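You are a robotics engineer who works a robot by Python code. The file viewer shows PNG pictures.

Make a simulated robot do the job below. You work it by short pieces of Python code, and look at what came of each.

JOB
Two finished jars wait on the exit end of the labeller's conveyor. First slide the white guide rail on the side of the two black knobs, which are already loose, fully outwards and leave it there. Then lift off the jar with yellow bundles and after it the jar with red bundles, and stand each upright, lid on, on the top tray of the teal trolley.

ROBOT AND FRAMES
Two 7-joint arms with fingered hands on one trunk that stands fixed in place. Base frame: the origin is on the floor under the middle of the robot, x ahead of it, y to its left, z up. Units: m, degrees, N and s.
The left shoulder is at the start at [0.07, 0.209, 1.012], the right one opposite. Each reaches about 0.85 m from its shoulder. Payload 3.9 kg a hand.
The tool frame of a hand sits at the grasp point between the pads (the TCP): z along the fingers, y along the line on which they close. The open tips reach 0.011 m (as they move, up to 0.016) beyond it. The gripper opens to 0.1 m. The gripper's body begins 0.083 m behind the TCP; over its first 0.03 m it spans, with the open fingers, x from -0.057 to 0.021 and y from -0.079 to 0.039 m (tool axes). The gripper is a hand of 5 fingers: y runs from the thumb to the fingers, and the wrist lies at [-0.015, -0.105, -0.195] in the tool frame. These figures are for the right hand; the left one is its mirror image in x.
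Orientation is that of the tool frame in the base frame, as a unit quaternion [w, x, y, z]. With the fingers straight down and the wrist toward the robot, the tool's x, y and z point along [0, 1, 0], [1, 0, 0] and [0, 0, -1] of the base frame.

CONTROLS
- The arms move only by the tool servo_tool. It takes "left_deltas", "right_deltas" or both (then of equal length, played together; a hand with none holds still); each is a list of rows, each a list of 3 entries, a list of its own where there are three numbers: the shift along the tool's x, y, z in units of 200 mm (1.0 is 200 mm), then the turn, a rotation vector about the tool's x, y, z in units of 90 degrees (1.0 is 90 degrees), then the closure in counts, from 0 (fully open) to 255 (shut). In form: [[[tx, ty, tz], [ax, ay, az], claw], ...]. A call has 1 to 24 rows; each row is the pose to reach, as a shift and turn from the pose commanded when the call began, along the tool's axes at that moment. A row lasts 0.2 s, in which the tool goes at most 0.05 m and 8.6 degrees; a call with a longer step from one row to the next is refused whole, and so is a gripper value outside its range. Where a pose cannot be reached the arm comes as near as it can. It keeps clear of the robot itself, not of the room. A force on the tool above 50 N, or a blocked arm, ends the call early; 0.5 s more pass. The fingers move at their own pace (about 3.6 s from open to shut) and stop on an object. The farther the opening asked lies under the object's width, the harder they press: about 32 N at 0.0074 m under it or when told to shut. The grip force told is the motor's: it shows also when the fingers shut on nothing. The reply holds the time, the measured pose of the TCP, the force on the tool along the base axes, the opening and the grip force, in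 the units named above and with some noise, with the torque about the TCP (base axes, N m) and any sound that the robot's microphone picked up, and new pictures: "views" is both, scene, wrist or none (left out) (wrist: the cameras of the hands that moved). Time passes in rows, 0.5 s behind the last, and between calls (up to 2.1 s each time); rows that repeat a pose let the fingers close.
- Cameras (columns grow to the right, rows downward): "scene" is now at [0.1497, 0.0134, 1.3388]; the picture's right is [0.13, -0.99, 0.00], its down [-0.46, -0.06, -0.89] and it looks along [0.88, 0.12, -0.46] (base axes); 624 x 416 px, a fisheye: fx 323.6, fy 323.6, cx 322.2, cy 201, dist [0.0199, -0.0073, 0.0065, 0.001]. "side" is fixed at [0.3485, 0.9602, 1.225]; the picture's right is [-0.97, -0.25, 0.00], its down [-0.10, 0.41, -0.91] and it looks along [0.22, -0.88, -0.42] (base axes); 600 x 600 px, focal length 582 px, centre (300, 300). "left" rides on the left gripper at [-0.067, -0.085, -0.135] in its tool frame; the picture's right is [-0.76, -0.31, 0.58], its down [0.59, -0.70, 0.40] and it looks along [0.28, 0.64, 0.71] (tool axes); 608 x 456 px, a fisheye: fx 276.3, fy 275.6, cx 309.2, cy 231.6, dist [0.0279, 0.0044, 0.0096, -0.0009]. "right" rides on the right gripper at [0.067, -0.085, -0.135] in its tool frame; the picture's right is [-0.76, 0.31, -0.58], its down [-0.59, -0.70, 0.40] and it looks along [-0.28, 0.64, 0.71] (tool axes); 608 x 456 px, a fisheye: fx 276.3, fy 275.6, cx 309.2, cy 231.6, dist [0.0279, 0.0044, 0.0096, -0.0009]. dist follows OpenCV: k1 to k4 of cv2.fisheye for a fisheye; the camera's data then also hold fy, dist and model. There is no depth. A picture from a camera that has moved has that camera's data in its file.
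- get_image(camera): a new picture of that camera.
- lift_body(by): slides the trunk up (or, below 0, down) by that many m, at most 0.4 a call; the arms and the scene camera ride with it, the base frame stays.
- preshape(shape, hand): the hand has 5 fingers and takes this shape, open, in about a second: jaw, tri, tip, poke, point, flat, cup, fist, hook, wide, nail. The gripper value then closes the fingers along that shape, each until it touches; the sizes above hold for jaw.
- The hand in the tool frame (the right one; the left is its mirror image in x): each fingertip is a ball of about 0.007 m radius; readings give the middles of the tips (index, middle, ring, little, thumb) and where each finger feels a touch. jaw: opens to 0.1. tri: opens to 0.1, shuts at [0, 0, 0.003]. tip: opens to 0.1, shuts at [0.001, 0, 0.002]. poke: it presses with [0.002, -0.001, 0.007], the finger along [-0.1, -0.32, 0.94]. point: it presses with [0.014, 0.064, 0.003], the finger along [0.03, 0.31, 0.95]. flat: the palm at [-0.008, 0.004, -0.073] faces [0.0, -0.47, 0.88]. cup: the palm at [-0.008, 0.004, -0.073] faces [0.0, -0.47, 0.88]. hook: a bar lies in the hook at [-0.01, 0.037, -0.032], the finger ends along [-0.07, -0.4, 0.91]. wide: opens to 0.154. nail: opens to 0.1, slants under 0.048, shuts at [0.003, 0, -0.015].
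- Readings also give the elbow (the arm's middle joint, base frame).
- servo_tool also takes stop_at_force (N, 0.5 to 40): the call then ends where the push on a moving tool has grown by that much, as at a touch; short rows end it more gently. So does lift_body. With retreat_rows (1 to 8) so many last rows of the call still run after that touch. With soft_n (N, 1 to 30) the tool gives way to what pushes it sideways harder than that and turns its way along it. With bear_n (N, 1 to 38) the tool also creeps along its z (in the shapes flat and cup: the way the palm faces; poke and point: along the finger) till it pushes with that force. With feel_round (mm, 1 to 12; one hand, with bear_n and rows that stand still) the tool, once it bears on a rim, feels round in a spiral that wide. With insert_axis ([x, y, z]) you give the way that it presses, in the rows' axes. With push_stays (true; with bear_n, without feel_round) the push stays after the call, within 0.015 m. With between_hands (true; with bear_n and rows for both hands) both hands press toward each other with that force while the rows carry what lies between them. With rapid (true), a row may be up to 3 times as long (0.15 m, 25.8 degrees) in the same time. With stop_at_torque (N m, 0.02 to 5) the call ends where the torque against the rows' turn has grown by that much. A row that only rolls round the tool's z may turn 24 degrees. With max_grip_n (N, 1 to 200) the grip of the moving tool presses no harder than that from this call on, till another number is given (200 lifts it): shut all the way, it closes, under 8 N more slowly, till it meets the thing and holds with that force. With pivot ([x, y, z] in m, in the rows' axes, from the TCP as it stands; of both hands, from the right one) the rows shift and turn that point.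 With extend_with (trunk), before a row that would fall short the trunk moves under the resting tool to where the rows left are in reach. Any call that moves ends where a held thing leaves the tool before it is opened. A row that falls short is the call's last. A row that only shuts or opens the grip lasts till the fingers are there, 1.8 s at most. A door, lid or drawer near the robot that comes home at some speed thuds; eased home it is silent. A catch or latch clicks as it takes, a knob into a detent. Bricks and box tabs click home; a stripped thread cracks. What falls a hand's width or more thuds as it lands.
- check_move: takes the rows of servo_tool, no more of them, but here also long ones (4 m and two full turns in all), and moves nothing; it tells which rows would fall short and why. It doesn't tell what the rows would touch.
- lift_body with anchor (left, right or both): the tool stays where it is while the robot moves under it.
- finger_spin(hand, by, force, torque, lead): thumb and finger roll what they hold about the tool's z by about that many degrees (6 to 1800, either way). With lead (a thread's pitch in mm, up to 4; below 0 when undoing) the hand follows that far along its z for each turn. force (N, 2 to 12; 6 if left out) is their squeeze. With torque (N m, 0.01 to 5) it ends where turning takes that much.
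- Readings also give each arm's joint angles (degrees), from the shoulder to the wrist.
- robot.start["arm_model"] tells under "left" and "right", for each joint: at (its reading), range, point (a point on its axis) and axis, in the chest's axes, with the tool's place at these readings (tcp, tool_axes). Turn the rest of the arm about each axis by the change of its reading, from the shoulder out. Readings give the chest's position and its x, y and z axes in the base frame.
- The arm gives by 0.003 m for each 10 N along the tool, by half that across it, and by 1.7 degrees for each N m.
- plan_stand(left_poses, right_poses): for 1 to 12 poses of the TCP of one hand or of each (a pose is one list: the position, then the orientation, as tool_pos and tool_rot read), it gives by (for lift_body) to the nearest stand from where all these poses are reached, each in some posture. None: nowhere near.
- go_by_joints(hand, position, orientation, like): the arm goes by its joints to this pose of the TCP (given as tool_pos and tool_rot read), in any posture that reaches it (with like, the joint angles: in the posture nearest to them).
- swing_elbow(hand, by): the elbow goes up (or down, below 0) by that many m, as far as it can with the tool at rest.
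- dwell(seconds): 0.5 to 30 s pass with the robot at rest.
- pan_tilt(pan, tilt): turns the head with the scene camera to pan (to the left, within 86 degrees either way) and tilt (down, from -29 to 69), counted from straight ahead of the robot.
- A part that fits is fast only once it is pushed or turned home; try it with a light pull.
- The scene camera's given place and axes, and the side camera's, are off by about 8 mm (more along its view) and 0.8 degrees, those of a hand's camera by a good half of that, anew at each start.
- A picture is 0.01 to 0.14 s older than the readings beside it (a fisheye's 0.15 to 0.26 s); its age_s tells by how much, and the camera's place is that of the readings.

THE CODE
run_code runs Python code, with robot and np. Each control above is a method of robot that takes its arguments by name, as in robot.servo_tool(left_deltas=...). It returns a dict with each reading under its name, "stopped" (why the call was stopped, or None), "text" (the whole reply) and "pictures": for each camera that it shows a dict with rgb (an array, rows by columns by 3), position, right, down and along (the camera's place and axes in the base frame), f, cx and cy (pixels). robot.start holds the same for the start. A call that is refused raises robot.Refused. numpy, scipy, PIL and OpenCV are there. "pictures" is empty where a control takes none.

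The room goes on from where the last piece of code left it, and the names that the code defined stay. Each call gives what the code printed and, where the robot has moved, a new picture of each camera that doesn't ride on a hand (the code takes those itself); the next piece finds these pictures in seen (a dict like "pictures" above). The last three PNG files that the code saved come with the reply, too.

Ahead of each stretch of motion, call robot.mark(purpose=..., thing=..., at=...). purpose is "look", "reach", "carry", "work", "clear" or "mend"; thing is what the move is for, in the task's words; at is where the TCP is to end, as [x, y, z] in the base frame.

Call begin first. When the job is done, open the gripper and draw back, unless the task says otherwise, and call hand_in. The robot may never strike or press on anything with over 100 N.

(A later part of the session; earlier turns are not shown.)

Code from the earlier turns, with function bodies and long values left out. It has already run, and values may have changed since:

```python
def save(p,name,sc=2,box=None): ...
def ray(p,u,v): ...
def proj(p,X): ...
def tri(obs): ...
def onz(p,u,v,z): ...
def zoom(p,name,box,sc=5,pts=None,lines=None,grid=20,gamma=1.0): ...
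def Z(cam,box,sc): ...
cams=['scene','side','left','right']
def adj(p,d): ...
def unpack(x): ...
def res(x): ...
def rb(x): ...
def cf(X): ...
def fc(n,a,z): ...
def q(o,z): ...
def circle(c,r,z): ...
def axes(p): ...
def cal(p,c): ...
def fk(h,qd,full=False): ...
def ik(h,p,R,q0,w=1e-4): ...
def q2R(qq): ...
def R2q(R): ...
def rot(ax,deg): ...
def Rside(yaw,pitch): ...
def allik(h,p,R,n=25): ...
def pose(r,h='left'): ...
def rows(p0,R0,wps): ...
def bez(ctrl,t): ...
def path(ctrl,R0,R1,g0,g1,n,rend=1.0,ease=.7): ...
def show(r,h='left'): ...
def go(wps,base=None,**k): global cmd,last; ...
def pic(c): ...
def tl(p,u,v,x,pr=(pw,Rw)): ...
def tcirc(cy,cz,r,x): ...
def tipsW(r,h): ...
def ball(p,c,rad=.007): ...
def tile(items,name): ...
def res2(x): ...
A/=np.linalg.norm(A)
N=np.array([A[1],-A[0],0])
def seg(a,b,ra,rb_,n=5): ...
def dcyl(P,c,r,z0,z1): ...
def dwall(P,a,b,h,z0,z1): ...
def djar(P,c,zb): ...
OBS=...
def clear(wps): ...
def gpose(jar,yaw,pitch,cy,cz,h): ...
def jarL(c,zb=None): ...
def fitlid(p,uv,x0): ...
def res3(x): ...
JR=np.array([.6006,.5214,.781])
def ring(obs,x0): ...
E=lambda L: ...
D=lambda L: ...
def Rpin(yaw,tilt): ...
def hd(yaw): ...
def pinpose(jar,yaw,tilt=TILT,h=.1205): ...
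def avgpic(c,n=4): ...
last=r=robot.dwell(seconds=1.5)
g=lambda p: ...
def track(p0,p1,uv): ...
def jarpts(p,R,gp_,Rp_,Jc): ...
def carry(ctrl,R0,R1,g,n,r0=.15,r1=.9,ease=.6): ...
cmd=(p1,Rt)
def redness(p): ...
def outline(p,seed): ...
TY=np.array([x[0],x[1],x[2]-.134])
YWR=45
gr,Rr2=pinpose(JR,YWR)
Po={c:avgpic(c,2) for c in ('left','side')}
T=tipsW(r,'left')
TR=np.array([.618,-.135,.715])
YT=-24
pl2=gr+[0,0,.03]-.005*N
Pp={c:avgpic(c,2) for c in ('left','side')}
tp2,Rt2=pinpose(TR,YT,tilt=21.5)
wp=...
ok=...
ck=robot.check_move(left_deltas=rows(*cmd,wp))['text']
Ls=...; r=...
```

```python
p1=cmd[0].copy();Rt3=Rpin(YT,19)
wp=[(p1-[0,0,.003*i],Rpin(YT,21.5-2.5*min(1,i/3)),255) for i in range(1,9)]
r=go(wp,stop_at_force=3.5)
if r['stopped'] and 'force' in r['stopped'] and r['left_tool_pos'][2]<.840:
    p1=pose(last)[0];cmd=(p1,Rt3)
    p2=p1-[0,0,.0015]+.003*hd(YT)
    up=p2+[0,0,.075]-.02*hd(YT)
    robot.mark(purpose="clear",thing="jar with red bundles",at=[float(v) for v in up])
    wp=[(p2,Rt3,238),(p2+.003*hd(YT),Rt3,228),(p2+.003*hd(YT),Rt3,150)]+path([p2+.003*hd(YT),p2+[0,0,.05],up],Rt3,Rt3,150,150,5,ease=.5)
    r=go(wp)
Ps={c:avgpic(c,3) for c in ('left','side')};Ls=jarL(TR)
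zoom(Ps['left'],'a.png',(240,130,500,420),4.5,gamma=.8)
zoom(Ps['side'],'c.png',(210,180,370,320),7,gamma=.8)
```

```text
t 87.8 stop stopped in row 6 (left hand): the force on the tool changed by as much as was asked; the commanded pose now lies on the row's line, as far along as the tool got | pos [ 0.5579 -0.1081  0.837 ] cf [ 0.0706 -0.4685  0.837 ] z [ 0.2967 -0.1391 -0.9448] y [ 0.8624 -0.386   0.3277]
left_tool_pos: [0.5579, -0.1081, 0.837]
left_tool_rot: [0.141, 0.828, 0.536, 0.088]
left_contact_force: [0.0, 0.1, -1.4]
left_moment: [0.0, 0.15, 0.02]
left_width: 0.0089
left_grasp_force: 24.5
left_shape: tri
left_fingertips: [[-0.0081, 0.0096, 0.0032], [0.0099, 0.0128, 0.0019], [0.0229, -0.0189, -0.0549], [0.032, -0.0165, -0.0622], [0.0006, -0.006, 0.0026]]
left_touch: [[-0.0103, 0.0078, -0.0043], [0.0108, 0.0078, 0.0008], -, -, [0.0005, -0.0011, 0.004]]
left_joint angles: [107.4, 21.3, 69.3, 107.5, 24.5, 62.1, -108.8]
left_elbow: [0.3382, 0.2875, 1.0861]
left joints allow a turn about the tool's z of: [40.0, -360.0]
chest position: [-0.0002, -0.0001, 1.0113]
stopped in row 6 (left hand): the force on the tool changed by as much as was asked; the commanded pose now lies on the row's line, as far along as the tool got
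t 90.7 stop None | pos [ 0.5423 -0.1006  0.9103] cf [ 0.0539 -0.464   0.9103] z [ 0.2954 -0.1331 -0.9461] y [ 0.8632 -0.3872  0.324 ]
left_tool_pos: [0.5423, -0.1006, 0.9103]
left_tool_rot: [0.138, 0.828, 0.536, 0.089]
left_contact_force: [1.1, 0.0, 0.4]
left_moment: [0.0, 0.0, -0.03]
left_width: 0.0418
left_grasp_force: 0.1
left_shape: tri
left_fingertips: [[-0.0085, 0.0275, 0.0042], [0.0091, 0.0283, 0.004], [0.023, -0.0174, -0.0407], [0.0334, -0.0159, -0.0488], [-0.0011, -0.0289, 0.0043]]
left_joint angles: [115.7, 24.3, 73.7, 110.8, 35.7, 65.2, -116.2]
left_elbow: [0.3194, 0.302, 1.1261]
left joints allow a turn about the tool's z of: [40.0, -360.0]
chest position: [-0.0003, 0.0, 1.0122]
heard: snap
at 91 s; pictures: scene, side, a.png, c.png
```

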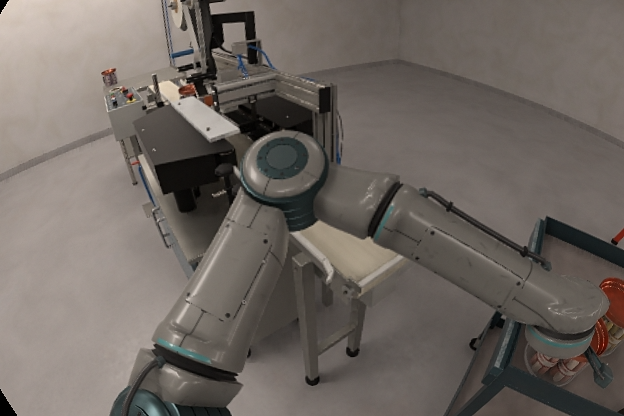

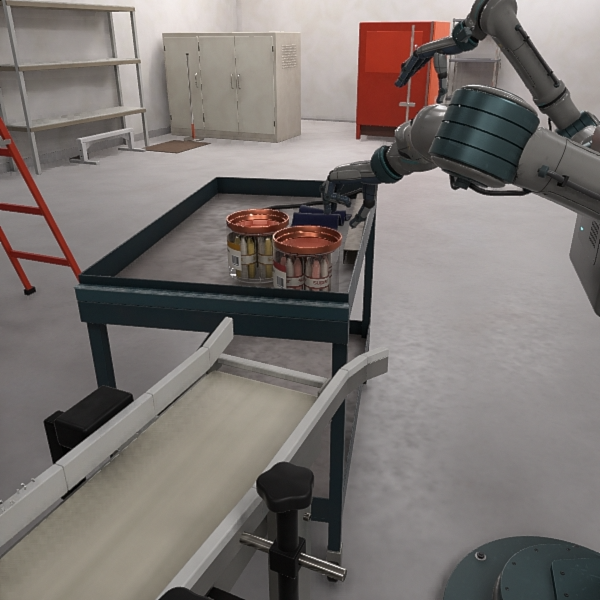

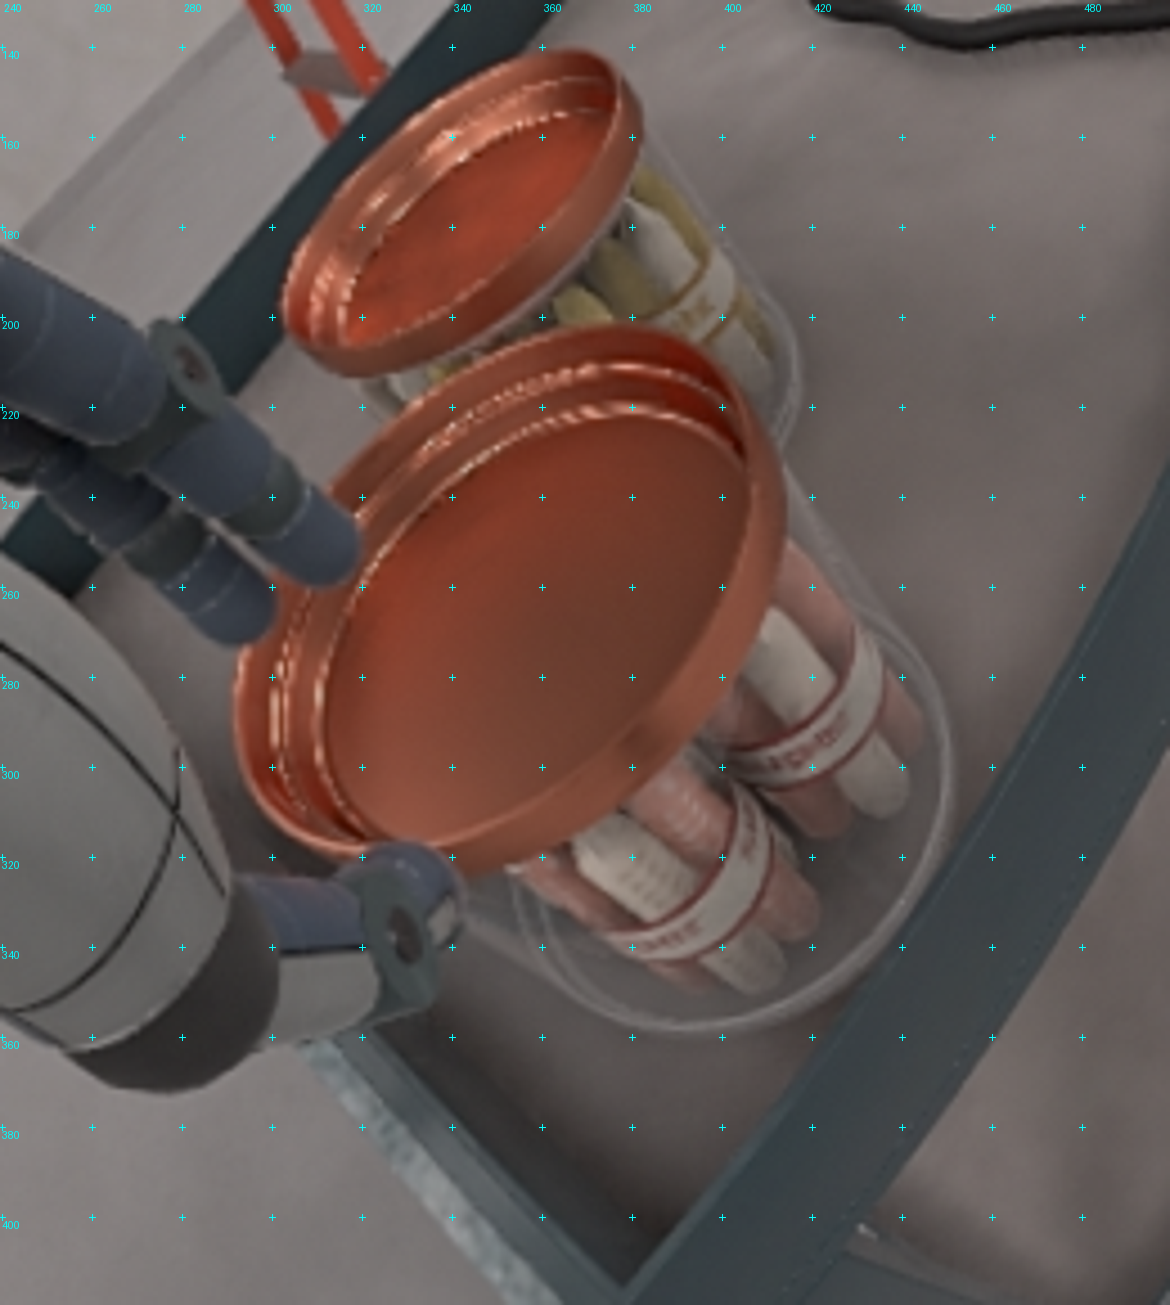

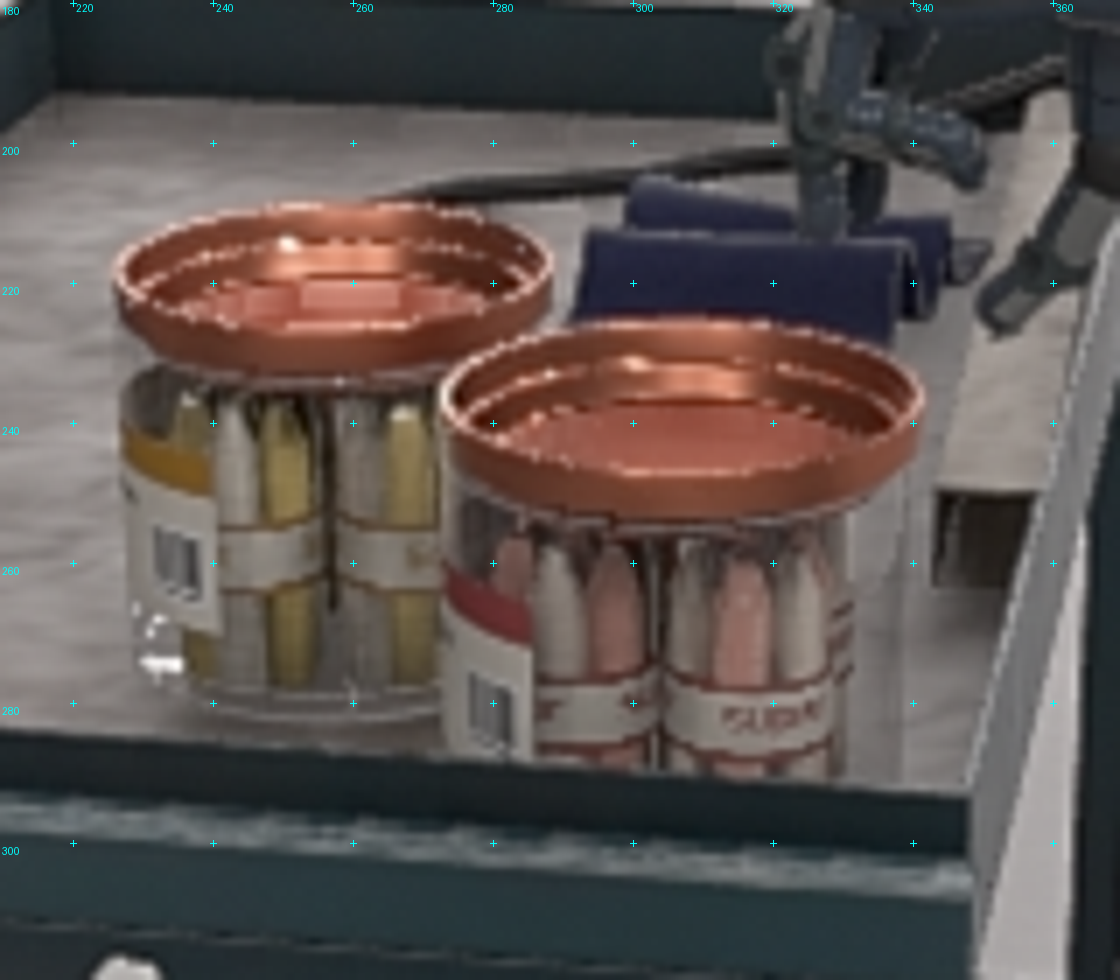

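```python
end=np.array([.49,.01,1.02]);Re=Rpin(-10,19)
wp=path([cmd[0],cmd[0]+[-.02,.02,.07],end],cmd[1],Re,150,0,8)
ck=robot.check_move(left_deltas=rows(*cmd,wp))['text'];print(ck)
if 'every row' in ck:
    robot.mark(purpose="clear",thing="jar with red bundles",at=[float(v) for v in end])
    r=go(wp)
Pt={c:avgpic(c,3) for c in cams}
Zr=Z('l',(240,130),4.5)
x,e=fitlid(Ps['left'],[Zr(*x)[1:] for x in [(232,715),(245,645),(335,490),(430,390),(530,338),(620,323),(695,345),(742,410),(752,490),(728,595),(670,695),(590,775),(500,830),(330,848),(265,800)]],[.62,-.135,.85]);print('red lid',x,e,'yellow lid z',TY[2]+.134)
zoom(Pt['left'],'a.png',(0,0,608,456),2.2,gamma=.8,grid=0)
zoom(Pt['side'],'b.png',(180,480,380,600),7,gamma=.7)
zoom(Pt['side'],'c.png',(210,180,370,320),7,gamma=.8,lines=jarL(TY)[:2]+jarL(np.array([x[0],x[1],x[2]-.134]))[:2],grid=0)
```

```text
every row is in reach
left fingertips at the last pose, as now bent (base frame): [[0.515, -0.002, 1.024], [0.519, 0.014, 1.025], [0.465, 0.038, 1.053], [0.466, 0.048, 1.061], [0.464, 0.015, 1.007]]
t 92.7 stop None | pos [0.4893 0.0109 1.0187] cf [-0.0182 -0.3638  1.0187] z [ 0.3167 -0.0614 -0.9465] y [ 0.9322 -0.164   0.3226]
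left_tool_pos: [0.4893, 0.0109, 1.0187]
left_tool_rot: [0.127, 0.756, 0.634, 0.103]
left_contact_force: [0.5, 0.7, -0.3]
left_moment: [0.01, 0.0, 0.0]
left_width: 0.0997
left_grasp_force: 0.2
left_shape: tri
left_fingertips: [[-0.0092, 0.0545, 0.0002], [0.0084, 0.0571, 0.0034], [0.023, -0.0174, -0.0407], [0.0334, -0.0159, -0.0488], [0.0007, -0.059, 0.003]]
left_joint angles: [134.9, 41.8, 76.9, 125.1, 48.3, 83.1, -123.3]
left_elbow: [0.2412, 0.3804, 1.1737]
left joints allow a turn about the tool's z of: [40.0, -360.0]
chest position: [0.001, 0.0005, 1.0113]
red lid [ 0.6214 -0.1422  0.845 ] 0.0011481123740173164 yellow lid z 0.8469924362793257
at 93 s; pictures: scene, side, a.png, b.png, c.png
```

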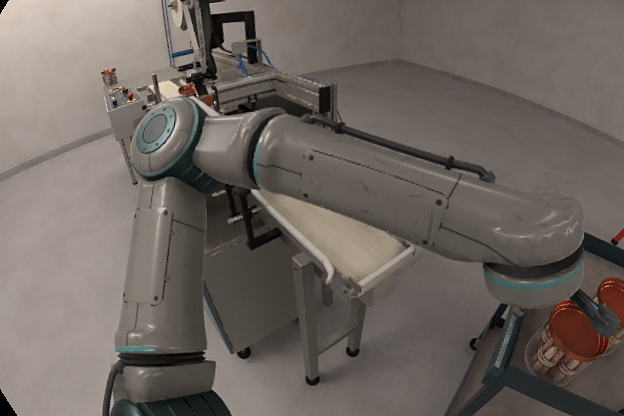

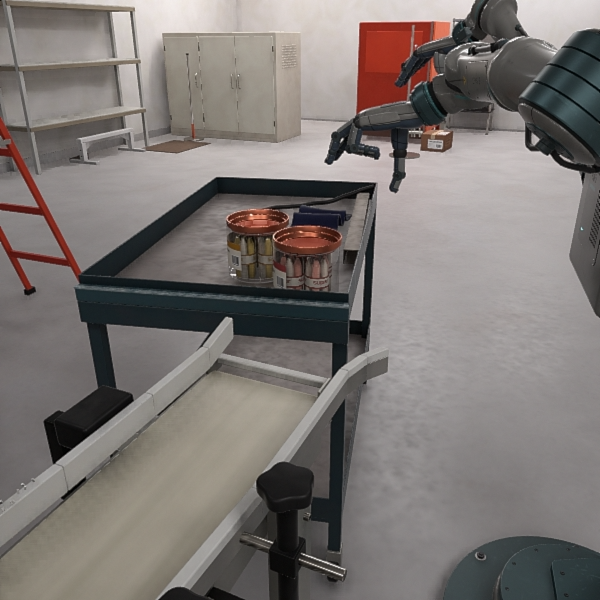

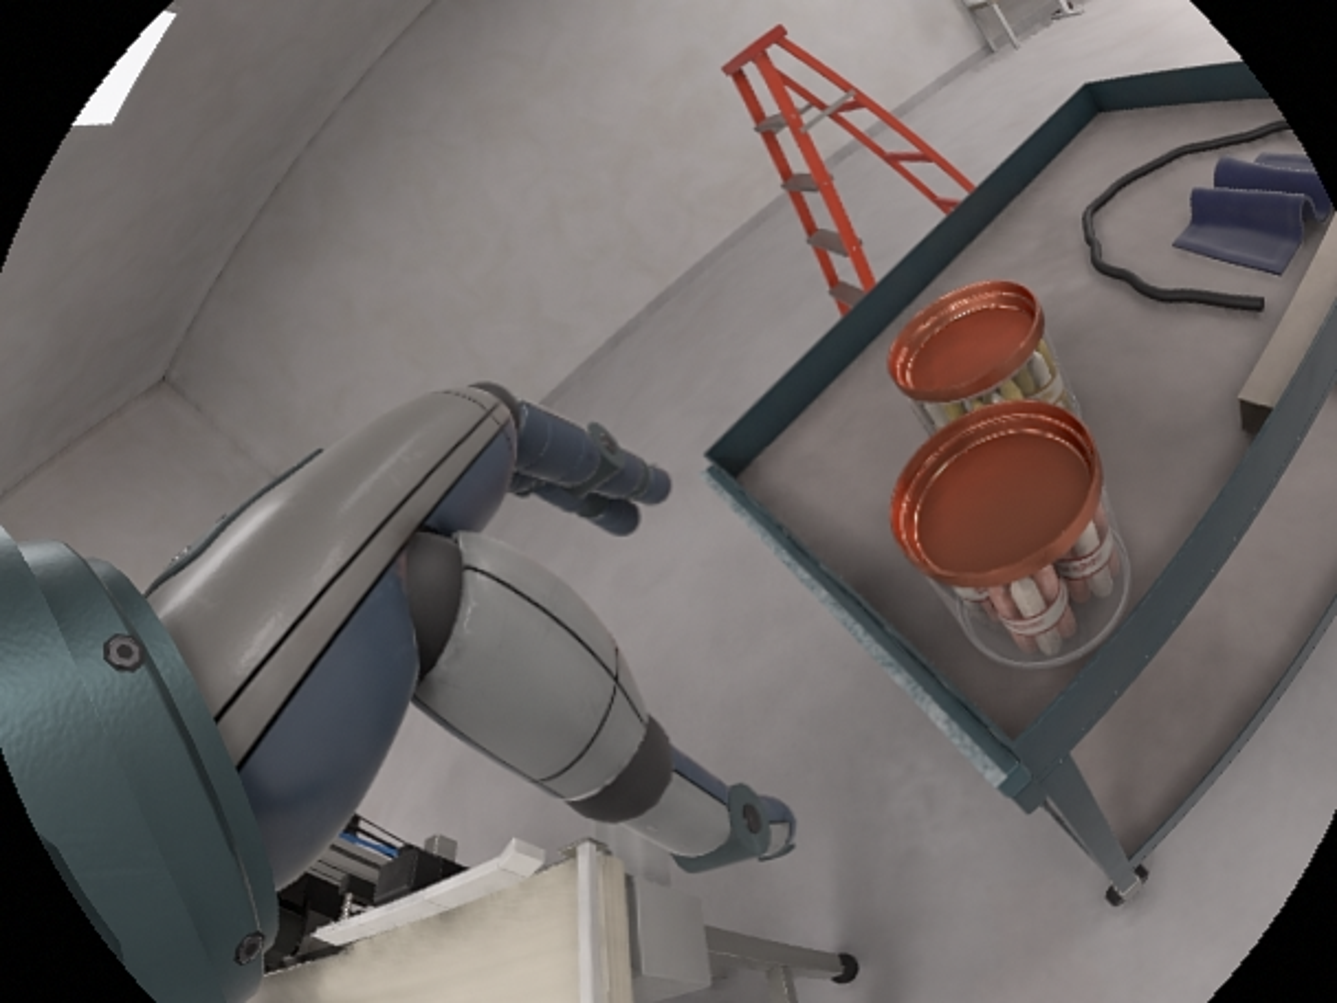

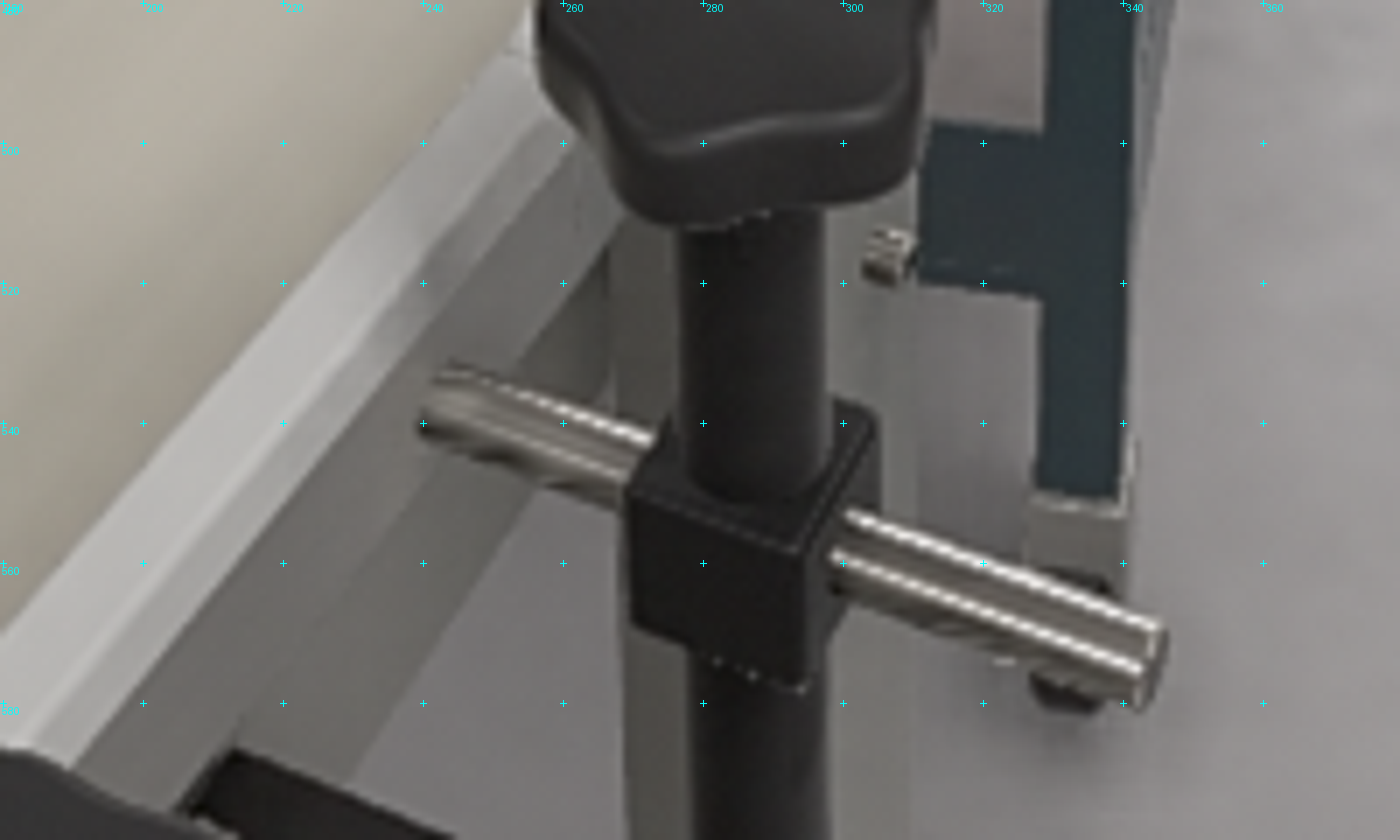

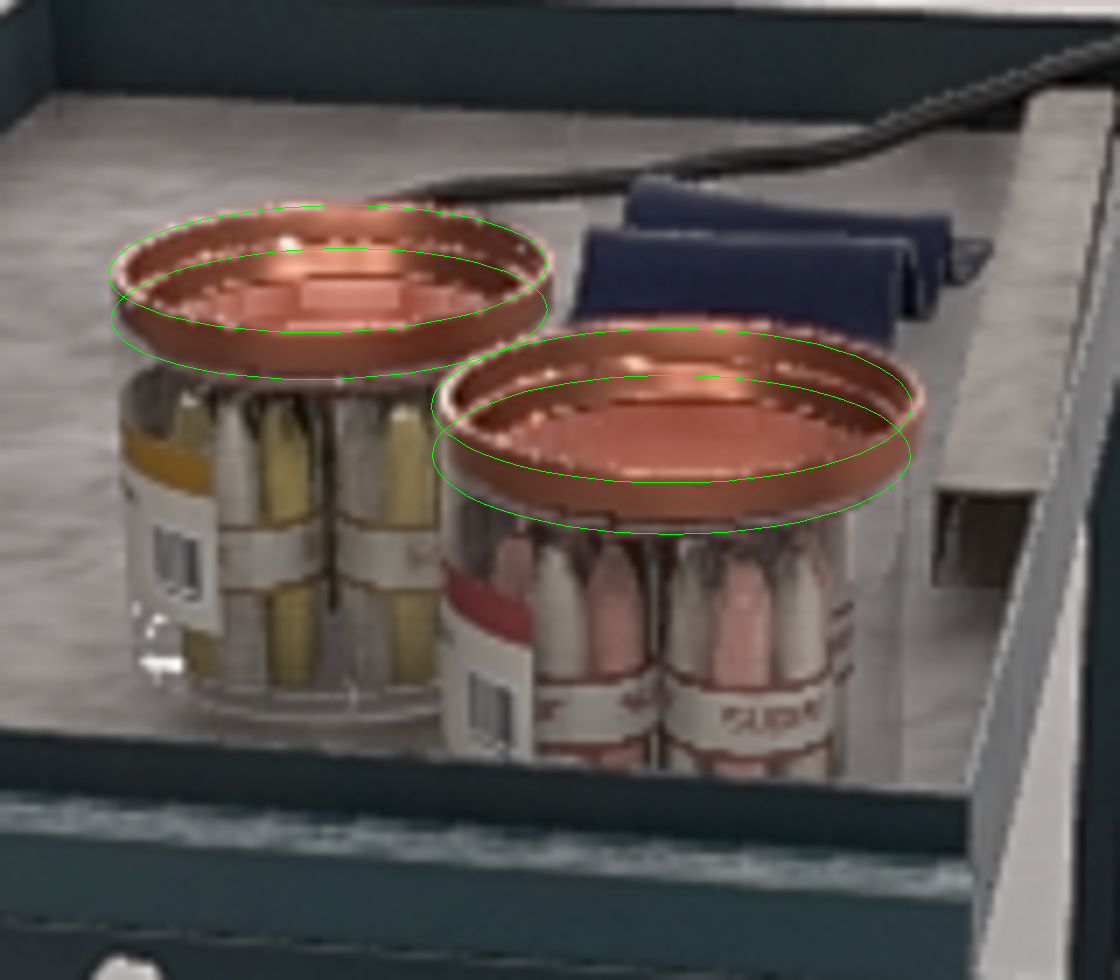

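Request:
hand_in()

```text
Handed in.
```

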